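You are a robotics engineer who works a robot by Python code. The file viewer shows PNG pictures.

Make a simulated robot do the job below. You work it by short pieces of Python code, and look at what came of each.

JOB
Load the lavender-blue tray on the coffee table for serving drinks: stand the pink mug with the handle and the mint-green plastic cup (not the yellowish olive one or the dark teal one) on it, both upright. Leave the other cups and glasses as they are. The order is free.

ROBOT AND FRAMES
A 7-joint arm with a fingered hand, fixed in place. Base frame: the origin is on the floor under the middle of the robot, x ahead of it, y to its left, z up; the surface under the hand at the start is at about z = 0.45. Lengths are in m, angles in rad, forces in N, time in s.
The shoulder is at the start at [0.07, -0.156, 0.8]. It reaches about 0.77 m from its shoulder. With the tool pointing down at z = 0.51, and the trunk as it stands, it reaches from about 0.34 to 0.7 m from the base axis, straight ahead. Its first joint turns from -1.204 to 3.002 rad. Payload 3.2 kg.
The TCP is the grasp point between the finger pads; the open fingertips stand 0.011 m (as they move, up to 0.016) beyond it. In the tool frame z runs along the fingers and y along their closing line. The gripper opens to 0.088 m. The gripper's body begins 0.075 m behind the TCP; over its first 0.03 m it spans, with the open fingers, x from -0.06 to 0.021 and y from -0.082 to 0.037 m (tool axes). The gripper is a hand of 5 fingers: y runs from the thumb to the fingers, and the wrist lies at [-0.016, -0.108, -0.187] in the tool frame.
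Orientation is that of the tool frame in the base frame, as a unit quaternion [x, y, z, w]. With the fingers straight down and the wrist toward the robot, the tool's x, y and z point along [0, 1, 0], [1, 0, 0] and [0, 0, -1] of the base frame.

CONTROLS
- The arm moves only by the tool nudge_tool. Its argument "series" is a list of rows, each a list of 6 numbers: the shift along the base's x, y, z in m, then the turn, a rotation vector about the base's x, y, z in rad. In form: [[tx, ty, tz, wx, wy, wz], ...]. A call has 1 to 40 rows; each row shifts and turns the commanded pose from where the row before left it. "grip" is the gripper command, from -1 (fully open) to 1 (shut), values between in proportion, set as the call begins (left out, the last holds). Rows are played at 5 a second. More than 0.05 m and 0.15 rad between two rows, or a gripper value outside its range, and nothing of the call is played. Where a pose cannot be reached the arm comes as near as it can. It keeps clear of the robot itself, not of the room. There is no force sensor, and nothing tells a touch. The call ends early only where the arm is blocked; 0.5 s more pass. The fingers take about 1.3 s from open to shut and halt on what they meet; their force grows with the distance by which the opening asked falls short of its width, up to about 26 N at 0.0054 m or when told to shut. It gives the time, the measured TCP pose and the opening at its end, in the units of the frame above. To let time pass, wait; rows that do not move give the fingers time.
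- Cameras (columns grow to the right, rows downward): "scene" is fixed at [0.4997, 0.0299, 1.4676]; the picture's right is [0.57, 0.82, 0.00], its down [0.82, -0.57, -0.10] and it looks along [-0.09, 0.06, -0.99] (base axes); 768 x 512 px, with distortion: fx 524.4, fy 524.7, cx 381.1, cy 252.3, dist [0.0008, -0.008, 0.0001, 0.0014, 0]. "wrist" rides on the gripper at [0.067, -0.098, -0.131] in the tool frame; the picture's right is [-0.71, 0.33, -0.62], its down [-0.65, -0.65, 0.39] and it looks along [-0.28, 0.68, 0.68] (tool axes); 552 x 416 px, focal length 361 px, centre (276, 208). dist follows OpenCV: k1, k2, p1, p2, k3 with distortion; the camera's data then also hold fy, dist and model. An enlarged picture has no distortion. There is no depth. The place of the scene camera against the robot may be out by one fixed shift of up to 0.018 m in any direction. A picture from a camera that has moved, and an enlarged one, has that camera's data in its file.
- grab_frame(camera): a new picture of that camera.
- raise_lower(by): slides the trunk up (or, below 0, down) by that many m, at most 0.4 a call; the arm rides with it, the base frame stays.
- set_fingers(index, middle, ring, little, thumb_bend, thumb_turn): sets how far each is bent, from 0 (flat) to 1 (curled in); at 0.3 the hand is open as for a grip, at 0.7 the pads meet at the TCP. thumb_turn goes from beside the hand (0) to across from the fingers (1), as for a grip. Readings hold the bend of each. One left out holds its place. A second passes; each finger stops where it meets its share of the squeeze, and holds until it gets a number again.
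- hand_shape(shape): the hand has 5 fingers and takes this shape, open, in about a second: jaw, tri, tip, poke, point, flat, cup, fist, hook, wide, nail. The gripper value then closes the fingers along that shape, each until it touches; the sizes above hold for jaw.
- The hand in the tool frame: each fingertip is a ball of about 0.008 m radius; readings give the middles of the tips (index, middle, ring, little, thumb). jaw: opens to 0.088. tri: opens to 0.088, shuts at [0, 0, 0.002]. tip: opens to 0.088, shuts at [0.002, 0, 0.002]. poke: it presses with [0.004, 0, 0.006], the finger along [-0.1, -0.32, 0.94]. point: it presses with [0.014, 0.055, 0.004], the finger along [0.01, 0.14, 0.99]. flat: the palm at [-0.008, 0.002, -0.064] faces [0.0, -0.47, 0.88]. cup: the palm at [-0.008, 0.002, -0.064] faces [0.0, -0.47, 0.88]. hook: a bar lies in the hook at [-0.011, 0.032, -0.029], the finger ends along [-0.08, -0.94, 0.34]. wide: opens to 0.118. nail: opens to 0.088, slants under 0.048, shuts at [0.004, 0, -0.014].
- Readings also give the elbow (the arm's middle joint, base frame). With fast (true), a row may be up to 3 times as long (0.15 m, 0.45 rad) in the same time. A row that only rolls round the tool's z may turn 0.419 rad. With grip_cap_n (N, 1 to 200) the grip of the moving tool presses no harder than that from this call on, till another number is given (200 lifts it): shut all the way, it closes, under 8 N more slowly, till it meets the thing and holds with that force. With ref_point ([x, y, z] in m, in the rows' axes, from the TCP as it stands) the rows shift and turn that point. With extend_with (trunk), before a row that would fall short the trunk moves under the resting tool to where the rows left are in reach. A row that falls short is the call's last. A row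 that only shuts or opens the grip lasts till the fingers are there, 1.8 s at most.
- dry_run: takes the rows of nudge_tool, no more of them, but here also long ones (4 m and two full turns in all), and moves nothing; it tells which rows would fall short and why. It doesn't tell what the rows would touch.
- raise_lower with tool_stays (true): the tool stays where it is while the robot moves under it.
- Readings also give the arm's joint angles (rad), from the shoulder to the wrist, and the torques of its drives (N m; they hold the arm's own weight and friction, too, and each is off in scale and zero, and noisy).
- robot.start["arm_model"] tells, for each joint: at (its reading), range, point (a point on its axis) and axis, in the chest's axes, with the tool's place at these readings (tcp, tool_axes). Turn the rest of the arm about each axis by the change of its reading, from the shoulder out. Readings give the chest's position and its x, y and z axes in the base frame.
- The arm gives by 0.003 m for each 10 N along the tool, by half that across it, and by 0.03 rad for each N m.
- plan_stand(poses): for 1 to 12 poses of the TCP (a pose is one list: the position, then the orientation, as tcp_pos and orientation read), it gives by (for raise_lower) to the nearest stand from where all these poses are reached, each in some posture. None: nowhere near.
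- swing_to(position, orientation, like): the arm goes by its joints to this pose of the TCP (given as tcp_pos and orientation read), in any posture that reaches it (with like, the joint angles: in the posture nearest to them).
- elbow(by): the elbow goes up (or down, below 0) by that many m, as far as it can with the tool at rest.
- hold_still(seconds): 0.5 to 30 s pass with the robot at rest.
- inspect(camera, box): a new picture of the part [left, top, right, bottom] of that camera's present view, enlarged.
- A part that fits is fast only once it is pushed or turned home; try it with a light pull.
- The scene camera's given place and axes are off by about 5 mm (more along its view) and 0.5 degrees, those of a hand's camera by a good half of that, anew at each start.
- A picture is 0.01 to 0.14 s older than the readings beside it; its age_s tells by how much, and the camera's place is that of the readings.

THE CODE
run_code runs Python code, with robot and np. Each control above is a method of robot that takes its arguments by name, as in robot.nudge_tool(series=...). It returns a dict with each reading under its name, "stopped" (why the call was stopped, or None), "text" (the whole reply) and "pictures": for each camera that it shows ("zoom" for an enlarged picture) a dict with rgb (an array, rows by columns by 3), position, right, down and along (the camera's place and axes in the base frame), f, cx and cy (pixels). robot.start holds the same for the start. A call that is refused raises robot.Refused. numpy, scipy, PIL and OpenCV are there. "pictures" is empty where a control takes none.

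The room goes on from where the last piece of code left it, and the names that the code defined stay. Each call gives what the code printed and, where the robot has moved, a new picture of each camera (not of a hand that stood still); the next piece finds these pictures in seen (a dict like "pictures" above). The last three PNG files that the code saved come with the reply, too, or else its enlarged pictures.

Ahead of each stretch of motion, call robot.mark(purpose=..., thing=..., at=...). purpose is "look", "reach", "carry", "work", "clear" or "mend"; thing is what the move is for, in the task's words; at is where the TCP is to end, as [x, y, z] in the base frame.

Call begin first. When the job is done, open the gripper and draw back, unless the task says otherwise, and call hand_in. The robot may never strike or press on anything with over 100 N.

Request:
begin()

```text
The code runs in /workdir/runs/start0.
t: 0.0
tcp_pos: [0.3754, 0.115, 0.7256]
orientation: [0.707, 0.707, 0.0, 0.001]
gripper_width: 0.088
shape: jaw
bend: [0.3, 0.3, 0.3, 0.3, 0.3, 0.98]
fingertips: [[0.01, 0.0497, -0.001], [-0.0096, 0.0519, 0.0023], [-0.0279, 0.0512, -0.0015], [-0.046, 0.0473, -0.0204], [0.0003, -0.0518, 0.0023]]
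joint angles: [2.428, 0.267, 1.326, 2.028, 1.676, 1.314, -1.417]
joint torques: [7.81, 2.94, 5.63, -4.58, -0.58, -0.08, 0.08]
elbow: [0.2361, -0.1966, 0.9848]
trunk travel left (down, up): [-0.425, 0.415]
chest position: [-0.0001, -0.0001, 0.8004]
chest axes: [[1.0, -0.0002, -0.0004], [0.0002, 1.0, 0.0004], [0.0004, -0.0004, 1.0]]
at 0 s; pictures: scene, wrist
```

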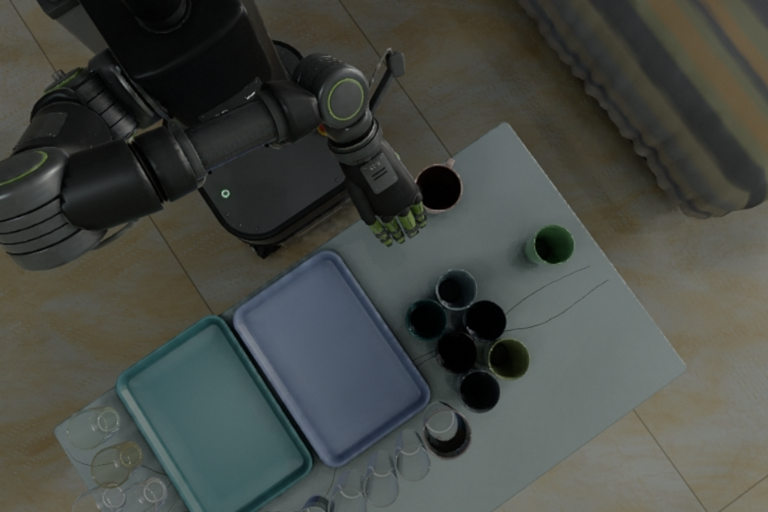

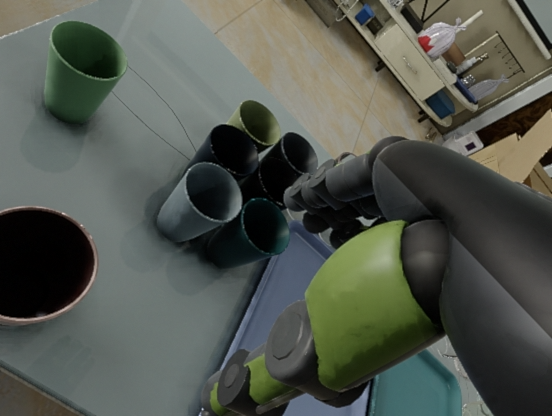

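```python
import pickle
print(robot.start.keys())
print({k:v for k,v in robot.start.items() if k not in ('pictures','text')})
for c,p in robot.start['pictures'].items():
    print(c,{k:v for k,v in p.items() if k!='rgb'})
from PIL import Image
def zoom(cam,box,name,gain=1.0):
    r=robot.inspect(camera=cam,box=box)
    p=r['pictures']['zoom']
    im=(255*(p['rgb']/255.)**(1/gain)).astype(np.uint8)
    Image.fromarray(im).save(name)
    print(name,p['rgb'].shape,{k:v for k,v in p.items() if k!='rgb'})
    return p
z1=zoom('scene',[390,135,500,235],'z1.png',1.6)
z2=zoom('scene',[500,200,600,290],'z2.png',1.6)
z3=zoom('scene',[210,220,550,490],'z3.png',1.6)
```

```text
dict_keys(['stopped', 'text', 't', 'tcp_pos', 'orientation', 'gripper_width', 'shape', 'bend', 'fingertips', 'joint angles', 'joint torques', 'elbow', 'trunk travel left (down, up)', 'chest position', 'chest axes', 'pictures', 'arm_model'])
{'stopped': None, 't': 0.0, 'tcp_pos': [0.3754, 0.115, 0.7256], 'orientation': [0.707, 0.707, 0.0, 0.001], 'gripper_width': 0.088, 'shape': 'jaw', 'bend': [0.3, 0.3, 0.3, 0.3, 0.3, 0.98], 'fingertips': [[0.01, 0.0497, -0.001], [-0.0096, 0.0519, 0.0023], [-0.0279, 0.0512, -0.0015], [-0.046, 0.0473, -0.0204], [0.0003, -0.0518, 0.0023]], 'joint angles': [2.428, 0.267, 1.326, 2.028, 1.676, 1.314, -1.417], 'joint torques': [7.81, 2.94, 5.63, -4.58, -0.58, -0.08, 0.08], 'elbow': [0.2361, -0.1966, 0.9848], 'trunk travel left (down, up)': [-0.425, 0.415], 'chest position': [-0.0001, -0.0001, 0.8004], 'chest axes': [[1.0, -0.0002, -0.0004], [0.0002, 1.0, 0.0004], [0.0004, -0.0004, 1.0]], 'arm_model': {'at': [2.42828, 0.26651, 1.32732, 2.02877, 1.67552, 1.31511, -1.41773], 'range': [[-1.15192, 2.96706], [-0.40143, 2.56563], [-2.56563, 2.56563], [0.03491, 2.51327], [-2.86234, 2.86234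], [-2.00713, 2.00713], [-3.00197, 3.00197]], 'point': [[0.0697, -0.0897, 0.0003], [0.0697, -0.1554, 0.0003], [0.1167, -0.175, 0.0548], [0.2363, -0.1944, 0.1827], [0.2599, -0.0968, 0.1734], [0.267, 0.0998, 0.1135], [0.3001, 0.0998, 0.0696]], 'axis': [[0.0, -1.0, 0.0004], [0.7564, -0.0003, -0.6541], [0.631, -0.263, 0.7299], [-0.6926, 0.2329, 0.6827], [0.0345, 0.956, -0.2912], [-0.789, -0.1528, -0.5951], [0.6022, -0.0003, -0.7983]], 'slides': [False, False, False, False, False, False, False], 'tcp': [0.3748, 0.116, -0.0733], 'tool_axes': [[-0.0001, 1.0, -0.0004], [1.0, 0.0001, 0.0005], [0.0005, -0.0004, -1.0]]}}
scene {'position': array([0.4997, 0.0299, 1.4676]), 'right': array([0.5689, 0.8224, 0.    ]), 'down': array([ 0.818 , -0.5659, -0.1034]), 'along': array([-0.0851,  0.0588, -0.9946]), 'f': 524.4, 'cx': 381.1, 'cy': 252.3, 'fy': 524.7, 'dist': array([ 0.0008, -0.008 ,  0.0001,  0.0014,  0.    ]), 'model': 'radial', 'age_s': 0.071}
wrist {'position': array([0.2774, 0.1835, 0.8571]), 'right': array([ 0.332 , -0.7078,  0.6234]), 'down': array([-0.6544, -0.6488, -0.3882]), 'along': array([ 0.6794, -0.2791, -0.6786]), 'f': 361.1, 'cx': 276.0, 'cy': 208.0, 'age_s': 0.07}
z1.png (512, 768, 3) {'position': array([0.4997, 0.0299, 1.4676]), 'right': array([0.5689, 0.8224, 0.    ]), 'down': array([ 0.818 , -0.5659, -0.1034]), 'along': array([-0.0851,  0.0588, -0.9946]), 'f': 2685.6, 'cx': 57.1, 'cy': 600.3, 'age_s': 0.071}
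z2.png (512, 768, 3) {'position': array([0.4997, 0.0299, 1.4676]), 'right': array([0.5689, 0.8224, 0.    ]), 'down': array([ 0.818 , -0.5659, -0.1034]), 'along': array([-0.0851,  0.0588, -0.9946]), 'f': 2986.5, 'cx': -576.7, 'cy': 297.5, 'age_s': 0.071}
z3.png (512, 768, 3) {'position': array([0.4997, 0.0299, 1.4676]), 'right': array([0.5689, 0.8224, 0.    ]), 'down': array([ 0.818 , -0.5659, -0.1034]), 'along': array([-0.0851,  0.0588, -0.9946]), 'f': 994.0, 'cx': 386.6, 'cy': 61.1, 'age_s': 0.071}
at 0 s; pictures: z1.png, z2.png, z3.png
```

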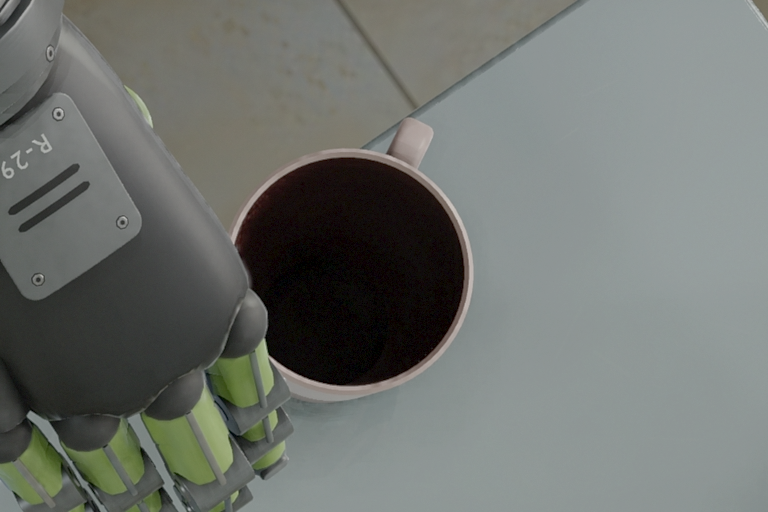

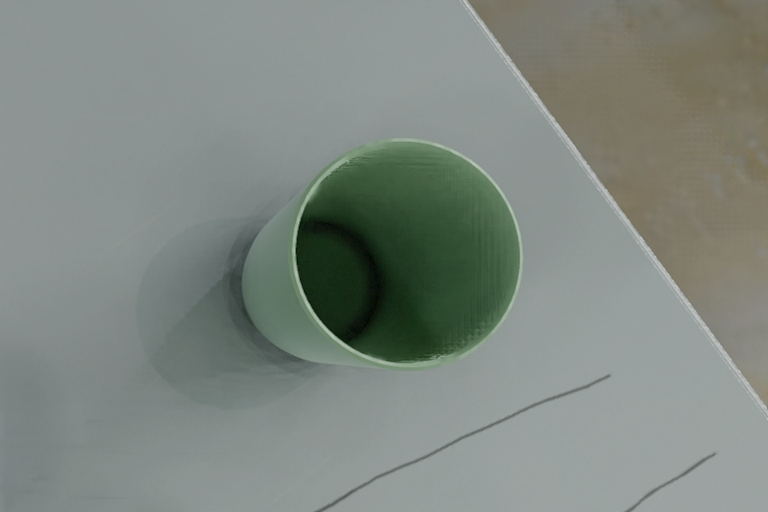

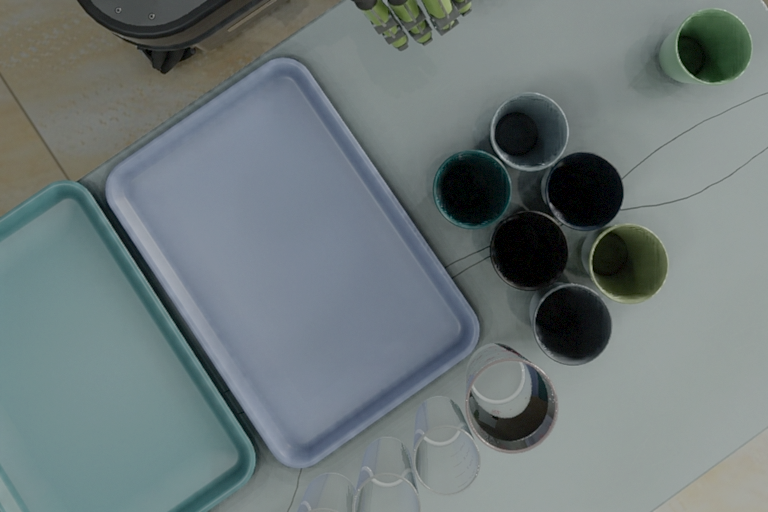

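```python
w1=zoom('wrist',[10,0,170,140],'w1.png',1.3)
w2=zoom('wrist',[0,180,200,380],'w2.png',1.3)
w3=zoom('wrist',[130,80,370,300],'w3.png',1.5)
```

```text
w1.png (416, 552, 3) {'position': array([0.2774, 0.1835, 0.8571]), 'right': array([ 0.332 , -0.7078,  0.6234]), 'down': array([-0.6544, -0.6488, -0.3882]), 'along': array([ 0.6794, -0.2791, -0.6786]), 'f': 1072.9, 'cx': 820.1, 'cy': 618.1, 'age_s': 0.07}
w2.png (416, 552, 3) {'position': array([0.2774, 0.1835, 0.8571]), 'right': array([ 0.332 , -0.7078,  0.6234]), 'down': array([-0.6544, -0.6488, -0.3882]), 'along': array([ 0.6794, -0.2791, -0.6786]), 'f': 751.0, 'cx': 574.1, 'cy': 58.2, 'age_s': 0.07}
w3.png (416, 552, 3) {'position': array([0.2774, 0.1835, 0.8571]), 'right': array([ 0.332 , -0.7078,  0.6234]), 'down': array([-0.6544, -0.6488, -0.3882]), 'along': array([ 0.6794, -0.2791, -0.6786]), 'f': 682.7, 'cx': 325.2, 'cy': 242.0, 'age_s': 0.07}
at 0 s; pictures: w1.png, w2.png, w3.png
```

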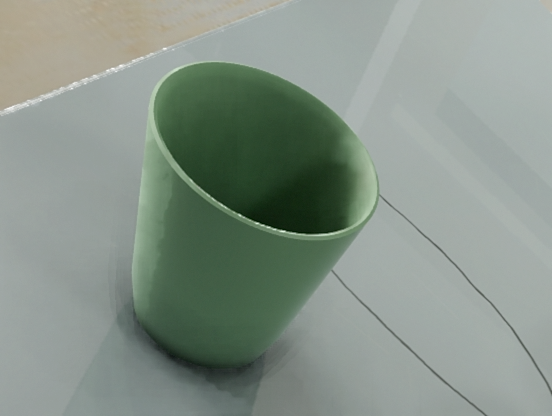

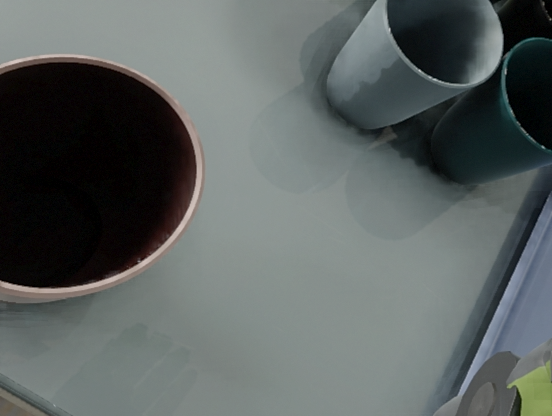

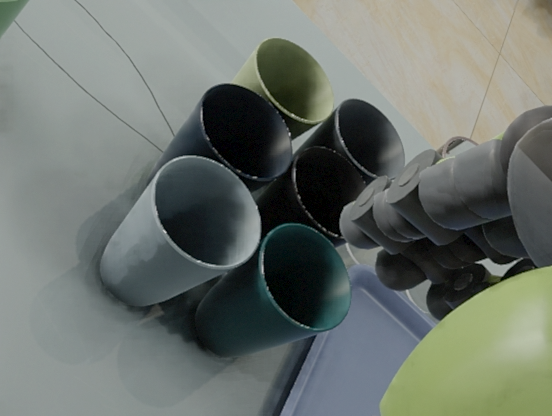

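```python
from scipy.optimize import least_squares
from scipy.spatial.transform import Rotation as Rot
import cv2
def ray(p,u,v):
    x=(u-p['cx'])/p['f']; y=(v-p['cy'])/p.get('fy',p['f'])
    d=p['right']*x+p['down']*y+p['along']
    return d/np.linalg.norm(d)
def onz(p,u,v,z):
    d=ray(p,u,v); return p['position']+d*(z-p['position'][2])/d[2]
def proj(p,X):
    X=np.atleast_2d(X)-p['position']
    z=X@p['along']
    return np.c_[p['cx']+p['f']*(X@p['right'])/z,p['cy']+p.get('fy',p['f'])*(X@p['down'])/z]
def tri(obs):
    A=np.zeros((3,3));b=np.zeros(3)
    for p,u,v in obs:
        d=ray(p,u,v);M=np.eye(3)-np.outer(d,d);A+=M;b+=M@p['position']
    X=np.linalg.solve(A,b)
    return X,[np.linalg.norm(np.cross(X-p['position'],ray(p,u,v))) for p,u,v in obs]
def circ(p,pts,z):
    P=np.array([onz(p,u,v,z)[:2] for u,v in pts])
    r=least_squares(lambda q:np.linalg.norm(P-q[:2],axis=1)-q[2],[*P.mean(0),0.04])
    return r.x.round(4),np.abs(r.fun).max().round(4)
cup_s=[(404,138),(522,258),(412,371),(292,255),(322,175),(489,175),(491,337),(326,335)]
cup_w=[(207,61),(148,110),(380,190),(310,240),(180,175),(240,221),(300,91),(350,130),(365,222)]
mug_s=[(350,149),(474,268),(350,393),(232,236),(437,184),(438,357),(272,176),(290,377)]
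mug_w=[(65,55),(204,170),(40,297),(0,66),(160,86),(170,243),(110,283)]
for z in np.arange(0.52,0.62,0.01):
    print(round(z,3),'cup',circ(z2,cup_s,z),circ(w1,cup_w,z),'mug',circ(z1,mug_s,z),circ(w2,mug_w,z))
S=robot.start['pictures']['scene'];W=robot.start['pictures']['wrist']
print('crack ends',tri([(z2,609,376),(W,127,66)]))
for n,uv in dict(t1=(328,250),t2=(232,320),t3=(330,468),t4=(433,398),c1=(505,122),c2=(686,368),c3=(55,430)).items():
    print(n,onz(S,*uv,0.45).round(3),onz(S,*uv,0.47).round(3))
```

```text
0.52 cup (array([0.586 , 0.3524, 0.0371]), np.float64(0.0005)) (array([0.6003, 0.3323, 0.0395]), np.float64(0.0012)) mug (array([0.3805, 0.2404, 0.0445]), np.float64(0.0003)) (array([0.3829, 0.213 , 0.0478]), np.float64(0.0007))
0.53 cup (array([0.5851, 0.349 , 0.0367]), np.float64(0.0005)) (array([0.5908, 0.3279, 0.0383]), np.float64(0.0012)) mug (array([0.3818, 0.2382, 0.0441]), np.float64(0.0003)) (array([0.3798, 0.2121, 0.0464]), np.float64(0.0007))
0.54 cup (array([0.5842, 0.3455, 0.0363]), np.float64(0.0005)) (array([0.5812, 0.3234, 0.0372]), np.float64(0.0011)) mug (array([0.3831, 0.236 , 0.0436]), np.float64(0.0003)) (array([0.3766, 0.2112, 0.045 ]), np.float64(0.0007))
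0.55 cup (array([0.5833, 0.3421, 0.0359]), np.float64(0.0005)) (array([0.5716, 0.319 , 0.036 ]), np.float64(0.0011)) mug (array([0.3843, 0.2338, 0.0431]), np.float64(0.0002)) (array([0.3735, 0.2104, 0.0436]), np.float64(0.0006))
0.56 cup (array([0.5824, 0.3387, 0.0355]), np.float64(0.0004)) (array([0.562 , 0.3146, 0.0348]), np.float64(0.001)) mug (array([0.3856, 0.2316, 0.0426]), np.float64(0.0002)) (array([0.3704, 0.2095, 0.0422]), np.float64(0.0006))
0.57 cup (array([0.5815, 0.3353, 0.0351]), np.float64(0.0004)) (array([0.5524, 0.3102, 0.0336]), np.float64(0.001)) mug (array([0.3868, 0.2293, 0.0422]), np.float64(0.0002)) (array([0.3672, 0.2086, 0.0407]), np.float64(0.0006))
0.58 cup (array([0.5806, 0.3319, 0.0347]), np.float64(0.0004)) (array([0.5429, 0.3058, 0.0325]), np.float64(0.001)) mug (array([0.3881, 0.2271, 0.0417]), np.float64(0.0002)) (array([0.3641, 0.2077, 0.0393]), np.float64(0.0006))
0.59 cup (array([0.5797, 0.3285, 0.0343]), np.float64(0.0004)) (array([0.5333, 0.3014, 0.0313]), np.float64(0.0009)) mug (array([0.3894, 0.2249, 0.0412]), np.float64(0.0002)) (array([0.361 , 0.2069, 0.0379]), np.float64(0.0006))
0.6 cup (array([0.5787, 0.3251, 0.034 ]), np.float64(0.0004)) (array([0.5237, 0.297 , 0.0301]), np.float64(0.0009)) mug (array([0.3906, 0.2227, 0.0408]), np.float64(0.0002)) (array([0.3579, 0.206 , 0.0365]), np.float64(0.0005))
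0.61 cup (array([0.5778, 0.3217, 0.0336]), np.float64(0.0004)) (array([0.5141, 0.2925, 0.029 ]), np.float64(0.0009)) mug (array([0.3919, 0.2204, 0.0403]), np.float64(0.0002)) (array([0.3547, 0.2051, 0.0351]), np.float64(0.0005))
crack ends (array([0.6529036 , 0.34572661, 0.5044568 ]), [np.float64(0.039311834500256555), np.float64(0.039311834500256604)])
t1 [0.35  0.007 0.45 ] [0.353 0.008 0.47 ]
t2 [ 0.357 -0.221  0.45 ] [ 0.36  -0.216  0.47 ]
t3 [ 0.692 -0.219  0.45 ] [ 0.688 -0.214  0.47 ]
t4 [0.697 0.013 0.45 ] [0.693 0.013 0.47 ]
c1 [0.338 0.443 0.45 ] [0.341 0.435 0.47 ]
c2 [0.926 0.442 0.45 ] [0.917 0.434 0.47 ]
c3 [ 0.34  -0.607  0.45 ] [ 0.343 -0.594  0.47 ]
at 0 s; pictures: none, as the robot has not moved
```

```python
base_w=[(134,305),(150,337),(180,360),(215,367),(250,362)]
print('cup base in wrist', circ(w1,base_w,0.45), circ(w1,base_w,0.455))
base_s=[(243,280),(250,315),(275,345),(305,360),(250,248)]
print('cup base in scene', circ(z2,base_s,0.45))
# cluster rims
cl_s={'grey':[(529,92),(569,131),(529,171),(490,131)],'teal':[(472,150),(511,189),(472,228),(433,189)],'navy':[(584,152),(624,191),(584,230),(545,191)],'olive':[(628,223),(668,263),(628,303),(588,263)]}
cl_w={'grey':[(188,156),(153,190),(228,270),(261,228),(175,245),(240,180)],'teal':[(290,223),(259,255),(318,332),(351,295),(275,303),(332,245)],'navy':[(222,83),(200,110),(265,182),(292,150),(222,158),(270,103)],'olive':[(273,38),(256,58),(313,124),(333,103),(275,99),(313,62)]}
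for k in cl_s:
    for z in (0.55,0.56,0.57):
        a=circ(z3,cl_s[k],z)[0];b=circ(w3,cl_w[k],z)[0]
        print(k,z,a,b,(a-b).round(4))
def toolR(yaw,lean=0.0):
    R0=np.array([[0,1,0],[1,0,0],[0,0,-1]],float).T
    return Rot.from_euler('z',yaw,degrees=True)*Rot.from_matrix(R0)*Rot.from_euler('y',lean,degrees=True)
print(toolR(0,45).as_matrix().round(2))
def pose(p,R): return [*map(float,p),*map(float,R.as_quat())]
for yaw,lean in [(30,0),(15,0),(0,0)]:
    print('mug',yaw,lean,robot.plan_stand(poses=[pose([0.374,0.21,0.525],toolR(yaw,lean))])['text'])
for yaw,lean in [(45,0),(10,30),(0,35),(-5,40),(-10,45),(-10,55)]:
    print('cup',yaw,lean,robot.plan_stand(poses=[pose([0.572,0.319,0.52],toolR(yaw,lean))])['text'])
```

```text
cup base in wrist (array([0.5721, 0.3195, 0.0241]), np.float64(0.0005)) (array([0.5685, 0.3178, 0.0238]), np.float64(0.0005))
cup base in scene (array([0.5838, 0.3463, 0.0272]), np.float64(0.0001))
grey 0.55 [0.5496 0.1554 0.0364] [0.5389 0.1312 0.0361] [0.0107 0.0242 0.0003]
grey 0.56 [0.5491 0.154  0.036 ] [0.5304 0.1329 0.035 ] [0.0187 0.0211 0.001 ]
grey 0.57 [0.5485 0.1527 0.0356] [0.5219 0.1346 0.0338] [0.0266 0.0181 0.0018]
teal 0.55 [0.5624 0.0815 0.0356] [0.552  0.0577 0.0361] [ 0.0104  0.0238 -0.0005]
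teal 0.56 [0.5617 0.081  0.0352] [0.5431 0.0617 0.0349] [0.0186 0.0193 0.0003]
teal 0.57 [0.5611 0.0804 0.0348] [0.5341 0.0658 0.0337] [0.027  0.0146 0.0011]
navy 0.55 [0.6225 0.1652 0.0358] [0.6128 0.1414 0.036 ] [ 0.0097  0.0238 -0.0002]
navy 0.56 [0.6212 0.1637 0.0354] [0.6019 0.1428 0.0348] [0.0193 0.0209 0.0006]
navy 0.57 [0.6199 0.1623 0.035 ] [0.5909 0.1441 0.0336] [0.029  0.0182 0.0014]
olive 0.55 [0.6976 0.1597 0.0361] [0.6876 0.1358 0.0345] [0.01   0.0239 0.0016]
olive 0.56 [0.6955 0.1583 0.0357] [0.6742 0.1374 0.0334] [0.0213 0.0209 0.0023]
olive 0.57 [0.6933 0.1569 0.0353] [0.6609 0.1389 0.0323] [0.0324 0.018  0.003 ]
[[ 0.    1.    0.  ]
 [ 0.71  0.    0.71]
 [ 0.71  0.   -0.71]]
mug 30 0 by: 0.0
mug 15 0 by: 0.0
mug 0 0 by: -0.1
cup 45 0 by: None
cup 10 30 by: None
cup 0 35 by: None
cup -5 40 by: -0.1
cup -10 45 by: -0.1
cup -10 55 by: -0.2
at 0 s; pictures: scene, wrist
```

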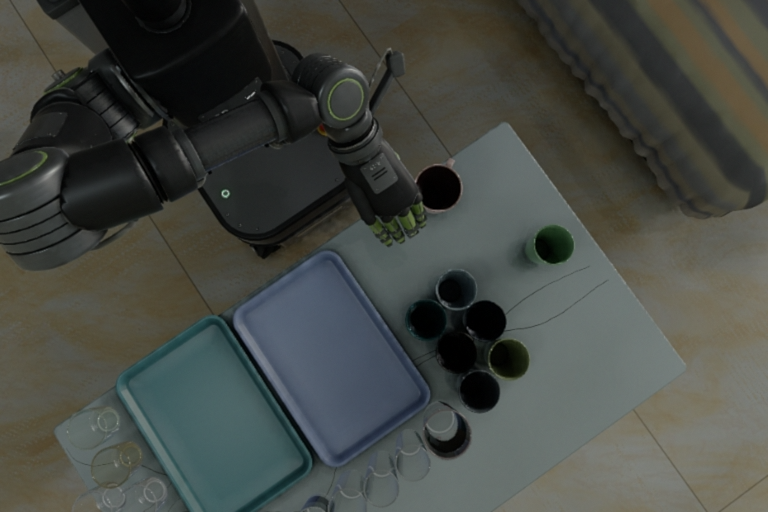

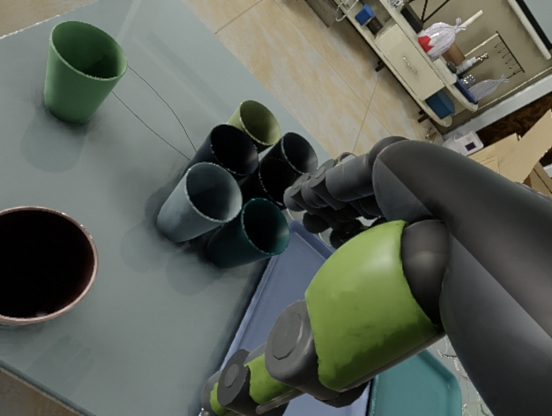

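```python
OFF=np.array([0.0105,0.0238,0])
def rows_between(p0,R0,p1,R1,n=1):
    dp=(np.array(p1)-np.array(p0))/n
    w=(R1*R0.inv()).as_rotvec()/n
    return [[*map(float,dp),*map(float,w)] for _ in range(n)]
P0=np.array(robot.start['tcp_pos']);Rs=Rot.from_quat(robot.start['orientation'])
def dry(wps,p=None,R=None):
    p=P0 if p is None else p; R=Rs if R is None else R
    rows=[]
    for q,Q in wps:
        rows+=rows_between(p,R,q,Q);p,R=q,Q
    r=robot.dry_run(series=rows);return r['text']
for yaw,lean in [(-10,45),(-15,50),(-20,55),(-20,60)]:
    wps=[([0.374,0.21,0.61],toolR(25)),([0.374,0.21,0.528],toolR(25)),([0.374,0.21,0.60],toolR(25)),([0.43,0.0,0.60],toolR(10)),([0.585,-0.128,0.58],toolR(0)),([0.585,-0.128,0.532],toolR(0)),([0.585,-0.128,0.64],toolR(0)),
     ([0.55,0.26,0.63],toolR(yaw,lean)),([0.572,0.319,0.522],toolR(yaw,lean)),([0.56,0.28,0.66],toolR(yaw,lean)),([0.44,-0.128,0.64],toolR(yaw,lean)),([0.44,-0.128,0.526],toolR(yaw,lean))]
    print(yaw,lean,dry(wps))
    print(robot.plan_stand(poses=[pose(*w) for w in wps])['text'])
```

```text
-10 45 every row is in reach
fingertips at the last pose, as now bent (base frame): [[0.49, -0.13, 0.533], [0.49, -0.141, 0.517], [0.486, -0.156, 0.507], [0.478, -0.181, 0.508], [0.389, -0.117, 0.525]]
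by: -0.1
-15 50 every row is in reach
fingertips at the last pose, as now bent (base frame): [[0.489, -0.135, 0.534], [0.489, -0.145, 0.517], [0.484, -0.159, 0.506], [0.474, -0.183, 0.504], [0.39, -0.112, 0.525]]
by: -0.1
-20 55 every row is in reach
fingertips at the last pose, as now bent (base frame): [[0.488, -0.14, 0.534], [0.488, -0.148, 0.516], [0.482, -0.161, 0.504], [0.469, -0.184, 0.5], [0.391, -0.108, 0.525]]
by: -0.1
-20 60 every row is in reach
fingertips at the last pose, as now bent (base frame): [[0.488, -0.141, 0.535], [0.488, -0.147, 0.516], [0.483, -0.159, 0.503], [0.47, -0.181, 0.496], [0.391, -0.108, 0.525]]
by: -0.1
at 0 s; pictures: scene, wrist
```

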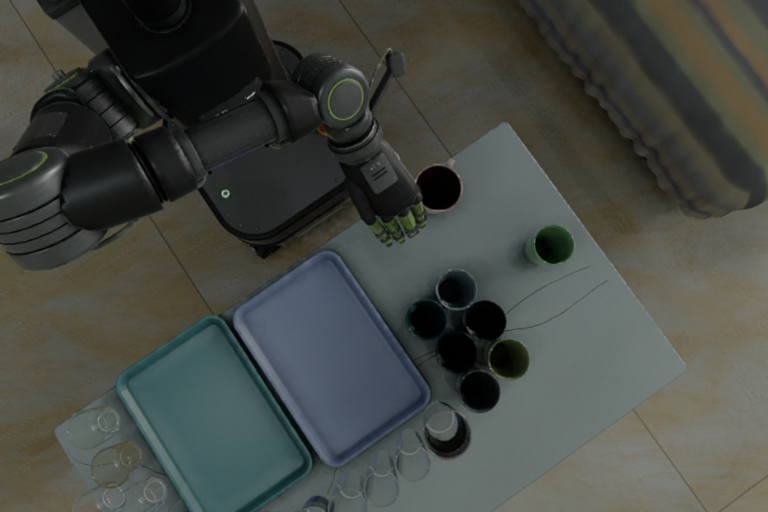

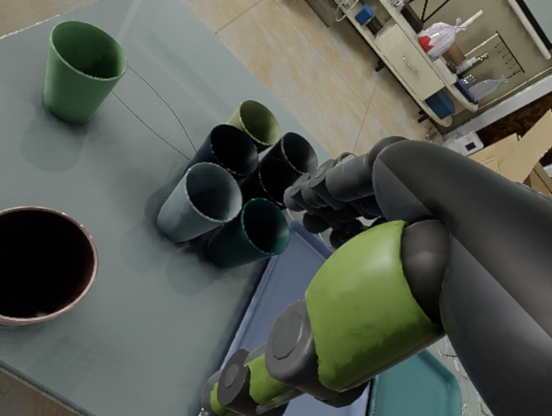

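```python
from scipy.interpolate import PchipInterpolator
cmd={'p':P0.copy(),'R':Rs}
def plan(wps,step=0.035,rstep=0.11,nmin=3):
    """smooth eased path through waypoints [(pos,Rot)], from the commanded pose"""
    P=np.array([cmd['p']]+[np.array(w[0],float) for w in wps])
    Rl=[cmd['R']]+[w[1] for w in wps]
    V=np.array([(R*Rl[0].inv()).as_rotvec() for R in Rl])
    seg=np.maximum(np.linalg.norm(np.diff(P,axis=0),axis=1)/step,[ (Rl[i+1]*Rl[i].inv()).magnitude()/rstep for i in range(len(wps))])
    s=np.r_[0,np.cumsum(seg)]
    fP=PchipInterpolator(s,P);fV=PchipInterpolator(s,V)
    n=max(nmin,int(np.ceil(s[-1]))+3)
    while True:
        k=np.arange(n)+0.5
        v=np.minimum(1,np.minimum(k,n-k)/3.0)
        t=np.r_[0,np.cumsum(v)];t=t/t[-1]*s[-1]
        Ps=fP(t);Rs_=[Rot.from_rotvec(w)*Rl[0] for w in fV(t)]
        rows=[[*map(float,Ps[i+1]-Ps[i]),*map(float,(Rs_[i+1]*Rs_[i].inv()).as_rotvec())] for i in range(n)]
        a=np.array(rows)
        if np.linalg.norm(a[:,:3],axis=1).max()<0.048 and np.linalg.norm(a[:,3:],axis=1).max()<0.145: break
        n+=1
    return rows,Ps,Rs_
def show(r):
    for k in ('stopped','t','tcp_pos','orientation','gripper_width','shape','bend','fingertips','joint angles','joint torques','elbow','chest position'):
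        print(k,r.get(k))
def go(wps,step=0.035,rstep=0.11,nmin=3,**kw):
    rows,Ps,Rl=plan(wps,step,rstep,nmin)
    r=robot.nudge_tool(series=rows,**kw)
    cmd['p']=Ps[-1].copy();cmd['R']=Rl[-1]
    print('rows',len(rows),'cmd',cmd['p'].round(4),'err',(np.array(r['tcp_pos'])-cmd['p']).round(4),'rot err',(Rot.from_quat(r['orientation'])*cmd['R'].inv()).as_rotvec().round(3))
    if r['stopped']: print(r['text'])
    return r
Rm=toolR(28)
mug=np.array([0.3735,0.2104])
gm=np.r_[mug+0.007*Rm.as_matrix()[:2,0],0.526]
print(gm)
robot.mark(purpose='reach',thing='pink mug',at=gm.tolist())
r=robot.hand_shape(shape='wide');show(r)
r=go([([gm[0],gm[1],0.60],Rm)]);show(r)
```

```text
[0.3702137  0.21658063 0.526     ]
stopped None
t 0.9
tcp_pos [0.3753, 0.1151, 0.7256]
orientation [0.707, 0.707, 0.0, 0.001]
gripper_width 0.1168
shape wide
bend [0.2, 0.21, 0.22, 0.12, 0.0, 0.97]
fingertips [[0.0093, 0.064, -0.0102], [-0.0095, 0.0658, -0.0055], [-0.0275, 0.0629, -0.0081], [-0.048, 0.058, -0.0268], [-0.0001, -0.0674, -0.0049]]
joint angles [2.428, 0.267, 1.326, 2.028, 1.676, 1.314, -1.417]
joint torques [7.73, 3.01, 5.66, -4.47, -0.61, -0.08, 0.1]
elbow [0.2361, -0.1966, 0.9848]
chest position [-0.0001, -0.0001, 0.8004]
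rows 8 cmd [0.3702 0.2166 0.6   ] err [ 0.0017 -0.0001 -0.0009] rot err [0.003 0.005 0.003]
stopped None
t 3.0
tcp_pos [0.3719, 0.2165, 0.5991]
orientation [0.514, 0.858, 0.0, -0.003]
gripper_width 0.1175
shape wide
bend [0.19, 0.21, 0.19, 0.08, 0.0, 0.96]
fingertips [[0.0088, 0.0643, -0.0106], [-0.0089, 0.0667, -0.0057], [-0.0278, 0.0659, -0.01], [-0.0486, 0.0594, -0.0289], [-0.0001, -0.0674, -0.0049]]
joint angles [2.154, -0.047, 1.166, 1.871, 1.316, 0.92, -1.536]
joint torques [8.44, 3.25, 6.21, -3.13, -0.54, -0.25, 0.12]
elbow [0.2829, -0.117, 0.9269]
chest position [0.0001, 0.0001, 0.8004]
at 3 s; pictures: scene, wrist
```

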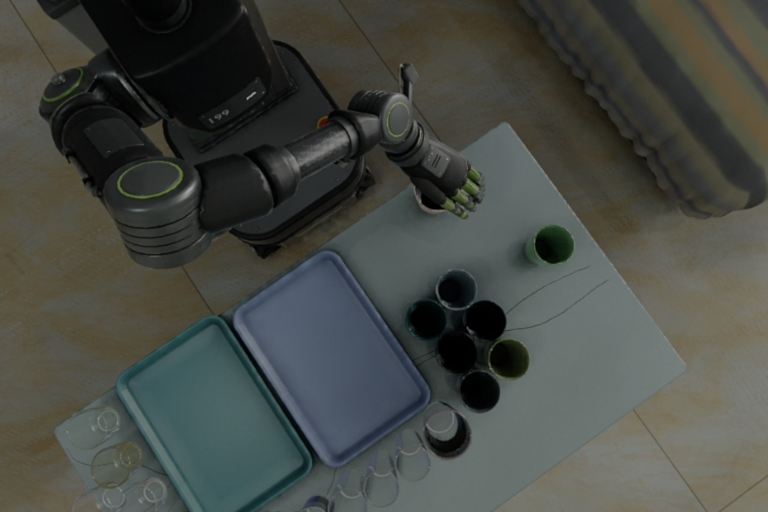

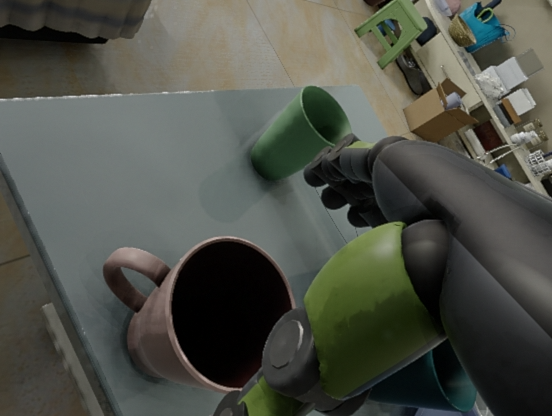

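```python
from PIL import ImageDraw
def ring(c,z,r,n=72):
    a=np.linspace(0,2*np.pi,n);return np.c_[c[0]+r*np.cos(a),c[1]+r*np.sin(a),np.full(n,z)]
def overlay(p,curves,name,gain=1.3):
    im=Image.fromarray((255*(p['rgb']/255.)**(1/gain)).astype(np.uint8));d=ImageDraw.Draw(im)
    for c in curves:
        for u,v in proj(p,c): d.ellipse([u-0.8,v-0.8,u+0.8,v+0.8],fill=(255,255,0))
    im.save(name)
w4=robot.inspect(camera='wrist',box=[90,215,330,405])['pictures']['zoom']
w5=robot.inspect(camera='wrist',box=[230,70,380,195])['pictures']['zoom']
overlay(w4,[ring(mug,0.55,0.0436),ring(mug,0.45,0.035)],'w4.png')
cup=np.array([0.5718,0.3192])
overlay(w5,[ring(cup,0.55,0.036),ring(cup,0.45,0.0241)],'w5.png')
```

```text
at 3 s; pictures: w4.png, w5.png
```

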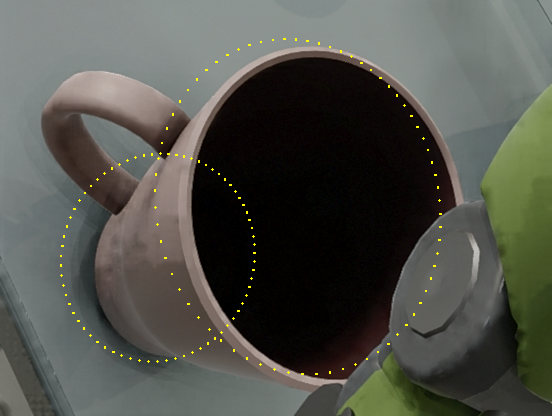

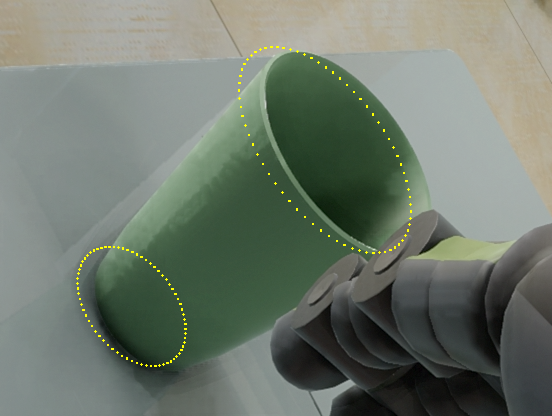

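```python
mug_w4=[(317,47),(260,59),(215,98),(187,150),(181,205),(190,270),(215,325),(260,368),(320,386),(380,62),(425,107),(455,165),(463,200)]
cup_w5=[(293,50),(268,63),(259,100),(270,150),(300,198),(345,240),(330,58),(375,90),(410,135),(430,195)]
for z in np.arange(0.54,0.585,0.005):
    print(round(z,3),'mug',circ(w2,mug_w,z)[0],*circ(w4,mug_w4,z),'cup',circ(w1,cup_w,z)[0],*circ(w5,cup_w5,z))
for p in (w1,w4): print({k:v for k,v in p.items() if k!='rgb'})
Image.fromarray((255*(w4['rgb']/255.)**(1/1.4)).astype(np.uint8)).resize((1104,832),Image.LANCZOS).save('a.png')
Image.fromarray((255*(w5['rgb']/255.)**(1/1.4)).astype(np.uint8)).resize((1104,832),Image.LANCZOS).save('b.png')
```

```text
0.54 mug [0.3766 0.2112 0.045 ] [0.3862 0.2029 0.0479] 0.0013 cup [0.5812 0.3234 0.0372] [0.6    0.3209 0.0408] 0.002
0.545 mug [0.3751 0.2108 0.0443] [0.3827 0.2036 0.0467] 0.0013 cup [0.5764 0.3212 0.0366] [0.591  0.3185 0.0397] 0.002
0.55 mug [0.3735 0.2104 0.0436] [0.3793 0.2043 0.0455] 0.0012 cup [0.5716 0.319  0.036 ] [0.582  0.3162 0.0387] 0.0019
0.555 mug [0.3719 0.2099 0.0429] [0.3758 0.205  0.0442] 0.0012 cup [0.5668 0.3168 0.0354] [0.573  0.3138 0.0376] 0.0019
0.56 mug [0.3704 0.2095 0.0422] [0.3724 0.2057 0.043 ] 0.0012 cup [0.562  0.3146 0.0348] [0.564  0.3115 0.0366] 0.0018
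0.565 mug [0.3688 0.2091 0.0415] [0.3689 0.2064 0.0417] 0.0011 cup [0.5572 0.3124 0.0342] [0.555  0.3091 0.0355] 0.0018
0.57 mug [0.3672 0.2086 0.0407] [0.3655 0.2071 0.0405] 0.0011 cup [0.5524 0.3102 0.0336] [0.5461 0.3068 0.0344] 0.0017
0.575 mug [0.3657 0.2082 0.04  ] [0.362  0.2078 0.0393] 0.0011 cup [0.5476 0.308  0.0331] [0.5371 0.3044 0.0334] 0.0017
0.58 mug [0.3641 0.2077 0.0393] [0.3585 0.2085 0.038 ] 0.001 cup [0.5429 0.3058 0.0325] [0.5281 0.3021 0.0323] 0.0016
{'position': array([0.2774, 0.1835, 0.8571]), 'right': array([ 0.332 , -0.7078,  0.6234]), 'down': array([-0.6544, -0.6488, -0.3882]), 'along': array([ 0.6794, -0.2791, -0.6786]), 'f': 1072.9, 'cx': 820.1, 'cy': 618.1, 'age_s': 0.07}
{'position': array([0.2525, 0.2301, 0.7333]), 'right': array([ 0.6289, -0.4692,  0.6199]), 'down': array([-0.2728, -0.8798, -0.3891]), 'along': array([ 0.728 ,  0.0756, -0.6814]), 'f': 790.6, 'cx': 420.5, 'cy': -15.3, 'age_s': 0.09}
at 3 s; pictures: a.png, b.png
```

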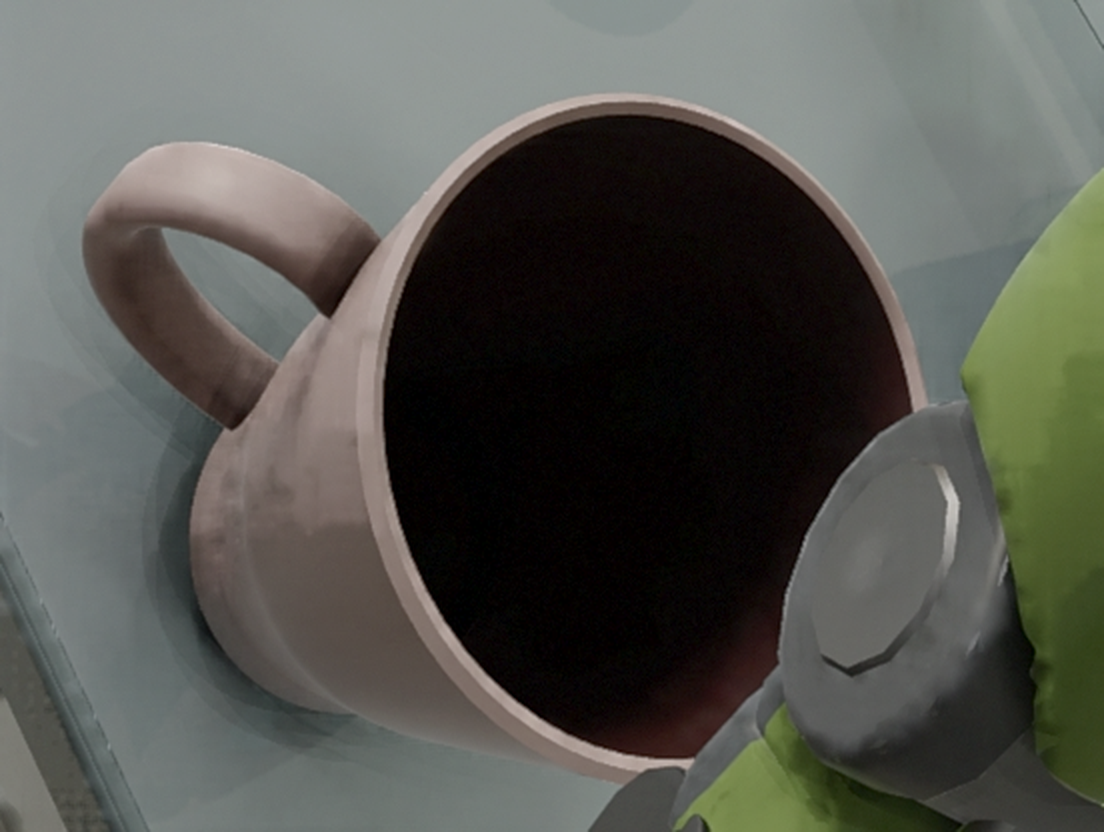

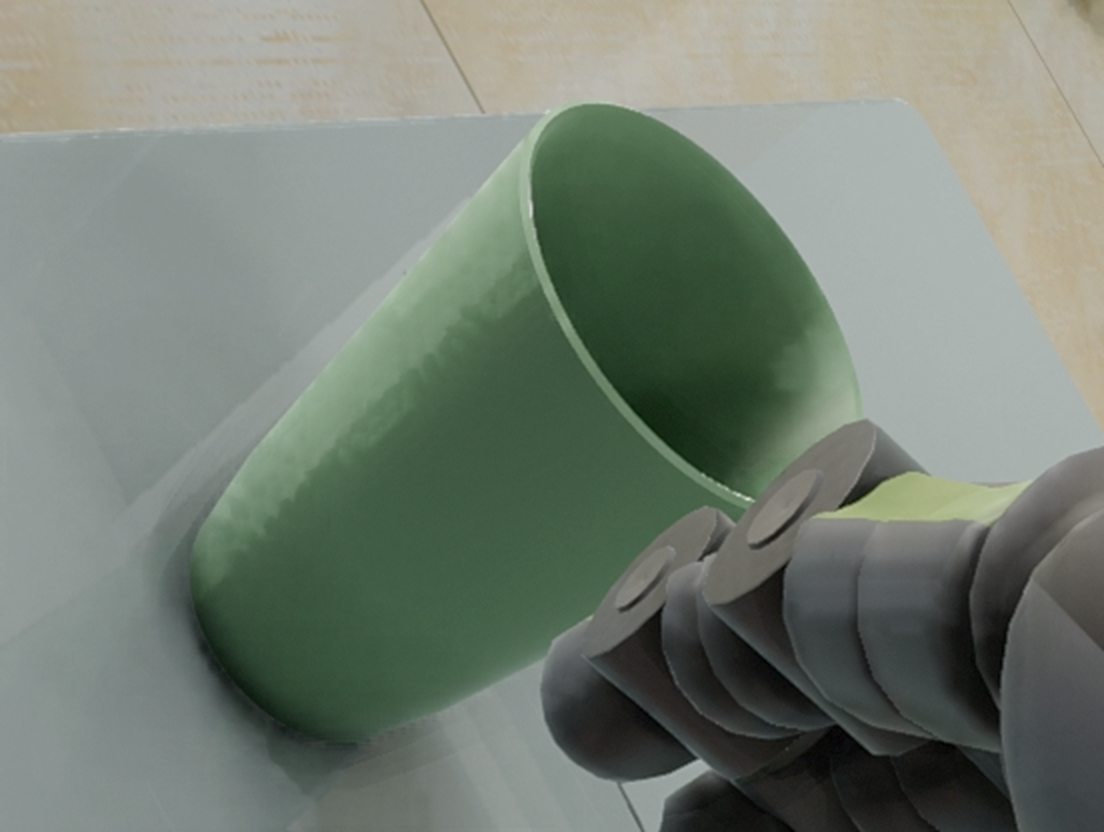

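```python
W2=seen['wrist'];S2=seen['scene']
tool_now=(np.array(r['tcp_pos']),Rot.from_quat(r['orientation']))
def adj(p,kind,q):
    o=dict(p)
    M=np.c_[p['right'],p['down'],p['along']]
    if kind=='s':
        o['position']=p['position']+q[0:3]; M2=M@Rot.from_rotvec(q[3:6]).as_matrix()
    else:
        o['position']=p['position']+M@q[6:9]; M2=M@Rot.from_rotvec(q[9:12]).as_matrix()
    o['right'],o['down'],o['along']=M2.T
    return o
cup_b5=[(191/2,575/2),(197/2,620/2),(225/2,675/2),(270/2,720/2),(330/2,743/2)]
mug_b4=[(190/2,530/2),(197/2,595/2),(225/2,655/2),(270/2,693/2),(200/2,475/2)]
circs={'mug':[('s',z1,mug_s),('w',w2,mug_w),('w',w4,mug_w4)],'cup':[('s',z2,cup_s),('w',w1,cup_w),('w',w5,cup_w5)]}
for k in cl_s: circs[k]=[('s',z3,cl_s[k]),('w',w3,cl_w[k])]
names=list(circs)
init={'mug':[.369,.207,.565,.0417],'cup':[.556,.31,.565,.035],'grey':[.53,.13,.565,.035],'teal':[.54,.06,.565,.035],'navy':[.6,.14,.565,.035],'olive':[.67,.14,.565,.035]}
def cres(p,pts,c,z,rad):
    C=proj(p,ring(c,z,rad,721))
    out=[]
    for u,v in pts:
        d=np.linalg.norm(C-[u,v],axis=1);i=min(d.argmin(),719)
        t=C[i+1]-C[i];t/=np.linalg.norm(t)
        out.append(t[0]*(v-C[i,1])-t[1]*(u-C[i,0]))
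    return np.array(out)/p['f']/0.002
def res(x):
    q=x[:12];o=[q[:3]/0.012,q[3:6]/0.007,q[6:9]/0.0025,q[9:12]/0.004]
    for i,k in enumerate(names):
        c=x[12+4*i:16+4*i]
        for kind,p,pts in circs[k]: o.append(cres(adj(p,kind,q),pts,c[:2],c[2],c[3]))
    zt,rb,rmb=x[-3:]
    c=x[16:20]
    for kind,p,pts in [('w',w1,base_w),('w',w5,cup_b5)]: o.append(cres(adj(p,kind,q),pts,c[:2],zt,rb))
    o.append(cres(adj(w4,'w',q),mug_b4,x[12:14],zt,rmb))
    return np.concatenate(o)
x0=np.r_[np.zeros(12),np.concatenate([init[k] for k in names]),0.46,0.024,0.03]
sol=least_squares(res,x0,x_scale=0.01,diff_step=None)
x=sol.x;sd=np.sqrt(np.diag(np.linalg.inv(sol.jac.T@sol.jac)))
print('rms',np.sqrt(np.mean(sol.fun**2)));print(x[:12].round(4))
for i,k in enumerate(names): print(k,x[12+4*i:16+4*i].round(4),sd[12+4*i:16+4*i].round(4))
print(x[-3:].round(4),sd[-3:].round(4))
Q=x[:12].copy()
Sa=adj(S,'s',Q)
for n,uv in dict(t1=(328,250),t2=(232,320),t3=(330,468),t4=(433,398),c1=(505,122),c2=(686,368),c3=(55,430)).items():
    print(n,onz(Sa,*uv,x[-3]+0.015).round(3))
```

```text
rms 0.788927389547377
[-0.0108 -0.0139 -0.0159  0.     -0.0072 -0.0004  0.0034 -0.0025  0.0035
  0.0015  0.0003 -0.0005]
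mug [0.3739 0.2074 0.5664 0.0415] [0.0017 0.0015 0.003  0.0003]
cup [0.5655 0.3124 0.563  0.035 ] [0.0028 0.0023 0.003  0.0003]
grey [0.5334 0.1319 0.5639 0.0348] [0.0029 0.0018 0.0037 0.0004]
teal [0.5461 0.0613 0.5637 0.0347] [0.003  0.0019 0.0038 0.0005]
navy [0.6038 0.1417 0.5642 0.0346] [0.0034 0.0019 0.0037 0.0005]
olive [0.6765 0.1364 0.5637 0.0339] [0.0039 0.0021 0.0037 0.0005]
[0.4671 0.0231 0.0271] [0.0035 0.0008 0.0006]
t1 [ 0.342 -0.011  0.482]
t2 [ 0.349 -0.229  0.482]
t3 [ 0.668 -0.227  0.482]
t4 [ 0.673 -0.005  0.482]
c1 [0.331 0.403 0.482]
c2 [0.889 0.402 0.482]
c3 [ 0.333 -0.599  0.482]
at 3 s; pictures: none, as the robot has not moved
```

```python
mug=np.array([0.372,0.207])
gm=np.r_[mug+0.007*Rm.as_matrix()[:2,0],0.541]
robot.mark(purpose='reach',thing='pink mug',at=gm.tolist())
r=go([(gm,Rm)],step=0.025)
r=robot.nudge_tool(series=[[0]*6],grip=1,grip_cap_n=18);show(r)
```

```text
rows 6 cmd [0.3687 0.2132 0.541 ] err [-0.0009  0.0001 -0.0011] rot err [ 0.003  0.005 -0.   ]
stopped None
t 10.3
tcp_pos [0.3676, 0.2133, 0.54]
orientation [0.515, 0.857, 0.0, -0.003]
gripper_width 0.0187
shape wide
bend [0.4, 0.7, 0.59, 0.58, 0.81, 1.0]
fingertips [[0.009, 0.0423, 0.001], [-0.0091, 0.0047, 0.0037], [-0.0285, 0.0199, 0.0006], [-0.0436, 0.022, -0.0122], [0.0022, 0.0022, 0.0003]]
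joint angles [2.059, -0.126, 1.049, 1.855, 1.138, 0.866, -1.379]
joint torques [9.11, 3.59, 6.28, -2.84, -0.42, -0.04, 0.1]
elbow [0.2905, -0.1019, 0.8998]
chest position [0.0001, 0.0001, 0.8004]
at 10 s; pictures: scene, wrist
```

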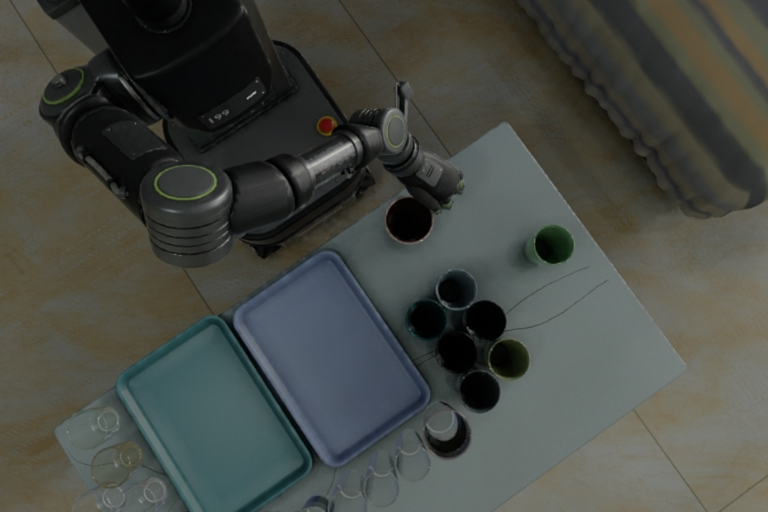

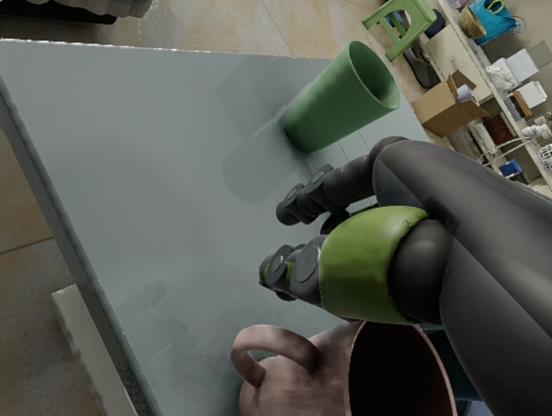

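```python
print(r['text'])
z4=zoom('scene',[365,165,485,265],'z4.png',1.7)
w6=zoom('wrist',[200,236,480,416],'w6.png',1.5)
w7=zoom('wrist',[240,140,460,330],'w7.png',1.6)
```

```text
t: 10.3
tcp_pos: [0.3676, 0.2133, 0.54]
orientation: [0.515, 0.857, 0.0, -0.003]
gripper_width: 0.0187
shape: wide
bend: [0.4, 0.7, 0.59, 0.58, 0.81, 1.0]
fingertips: [[0.009, 0.0423, 0.001], [-0.0091, 0.0047, 0.0037], [-0.0285, 0.0199, 0.0006], [-0.0436, 0.022, -0.0122], [0.0022, 0.0022, 0.0003]]
joint angles: [2.059, -0.126, 1.049, 1.855, 1.138, 0.866, -1.379]
joint torques: [9.11, 3.59, 6.28, -2.84, -0.42, -0.04, 0.1]
elbow: [0.2905, -0.1019, 0.8998]
joints allow a turn about the tool's z of: [0.524, -0.698]
trunk travel left (down, up): [-0.425, 0.415]
chest position: [0.0001, 0.0001, 0.8004]
chest axes: [[1.0, 0.0, -0.0006], [0.0, 1.0, 0.0001], [0.0006, -0.0001, 1.0]]
z4.png (512, 768, 3) {'position': array([0.4997, 0.0299, 1.4676]), 'right': array([0.5689, 0.8224, 0.    ]), 'down': array([ 0.818 , -0.5659, -0.1034]), 'along': array([-0.0851,  0.0588, -0.9946]), 'f': 2685.6, 'cx': 159.4, 'cy': 446.8, 'age_s': 0.082}
w6.png (416, 552, 3) {'position': array([0.2521, 0.2269, 0.6735]), 'right': array([ 0.6295, -0.4691,  0.6195]), 'down': array([-0.2735, -0.88  , -0.3885]), 'along': array([ 0.7273,  0.0751, -0.6822]), 'f': 711.8, 'cx': 149.8, 'cy': 5.9, 'age_s': 0.095}
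w7.png (416, 552, 3) {'position': array([0.2521, 0.2269, 0.6735]), 'right': array([ 0.6295, -0.4691,  0.6195]), 'down': array([-0.2735, -0.88  , -0.3885]), 'along': array([ 0.7274,  0.0751, -0.6822]), 'f': 790.6, 'cx': 114.0, 'cy': 148.9, 'age_s': 0.088}
at 13 s; pictures: z4.png, w6.png, w7.png
```

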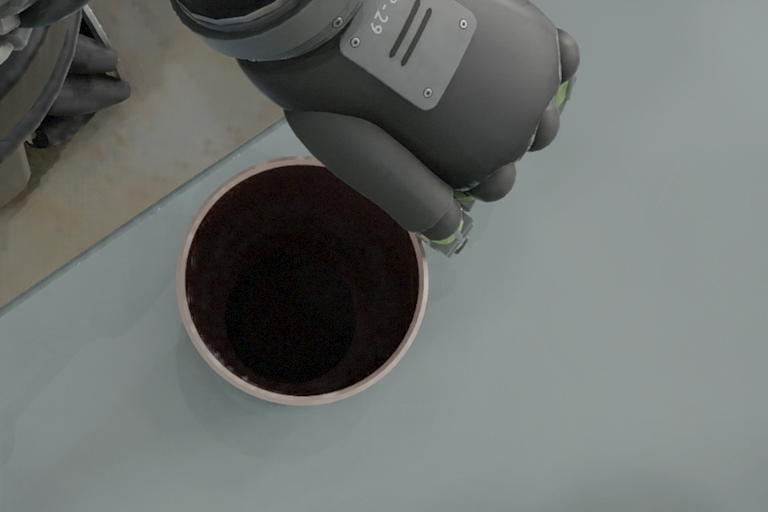

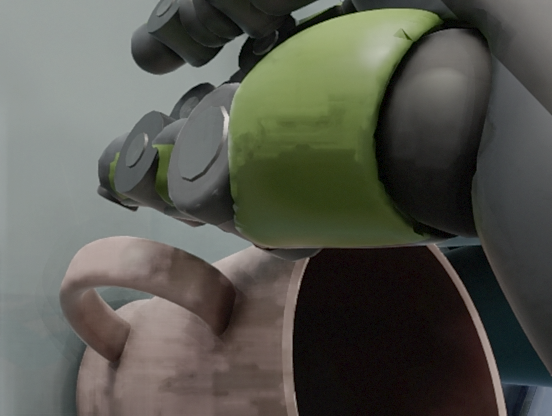

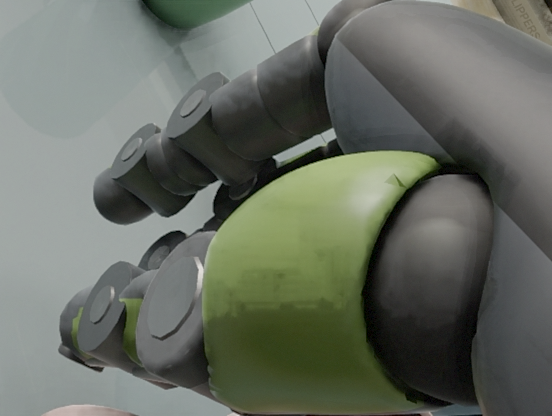

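```python
mug_s2=[(302,156),(177,280),(302,405),(428,280),(214,191),(213,367),(391,369)]
c2=circ(adj(z4,'s',Q),mug_s2,0.5664);print(c2, circ(adj(z1,'s',Q),mug_s,0.5664))
mw6=[(297,262),(286,310),(283,360),(288,412),(445,252),(475,305),(497,365),(506,412)]
print(circ(adj(w6,'w',Q),mw6,0.5664),circ(w6,mw6,0.565))
Rt=Rot.from_quat(r['orientation']);pt=np.array(r['tcp_pos'])
print('in tool',Rt.inv().apply(np.r_[c2[0][:2],0.5664]-pt))
print('old in tool',Rt.inv().apply(np.r_[0.3739,0.2074,0.5664]-pt))
# handle
for z in (0.53,0.54,0.55):
    print(z,'old handle tip',onz(adj(z1,'s',Q),418,122,z).round(3),onz(adj(w4,'w',Q),70,80,z).round(3),'new',onz(adj(w6,'w',Q),85,250,z).round(3))
print(tri([(adj(z1,'s',Q),402,160),(adj(w4,'w',Q),178,135)]))
c=c2[0][:2]
overlay(adj(w6,'w',Q),[ring(c,0.5664,0.0415),ring(c,0.467,0.027),np.array([pt+Rt.apply(f) for f in r['fingertips']])],'a.png',1.6)
g=robot.grab_frame(camera='wrist');print({k:g.get(k) for k in ('t','bend','fingertips','gripper_width')})
Image.fromarray((255*(g['pictures']['wrist']['rgb']/255.)**(1/1.5)).astype(np.uint8)).resize((1104,832),Image.LANCZOS).save('b.png')
```

```text
(array([0.3905, 0.1341, 0.0419]), np.float64(0.0001)) (array([0.3738, 0.2072, 0.0416]), np.float64(0.0002))
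(array([0.3895, 0.1367, 0.0413]), np.float64(0.0003)) (array([0.3847, 0.1351, 0.0415]), np.float64(0.0003))
in tool [-0.08054544 -0.01703617 -0.02676212]
old in tool [-0.00803084  0.00271188 -0.02645017]
0.53 old handle tip [0.339 0.265 0.53 ] [0.343 0.267 0.53 ] new [0.353 0.197 0.53 ]
0.54 old handle tip [0.341 0.263 0.54 ] [0.339 0.265 0.54 ] new [0.346 0.2   0.54 ]
0.55 old handle tip [0.342 0.26  0.55 ] [0.334 0.264 0.55 ] new [0.34  0.202 0.55 ]
(array([0.35038545, 0.2435691 , 0.55529552]), [np.float64(0.002692697865156619), np.float64(0.0026926978651564655)])
{'t': None, 'bend': None, 'fingertips': None, 'gripper_width': None}
at 15 s; pictures: a.png, b.png
```

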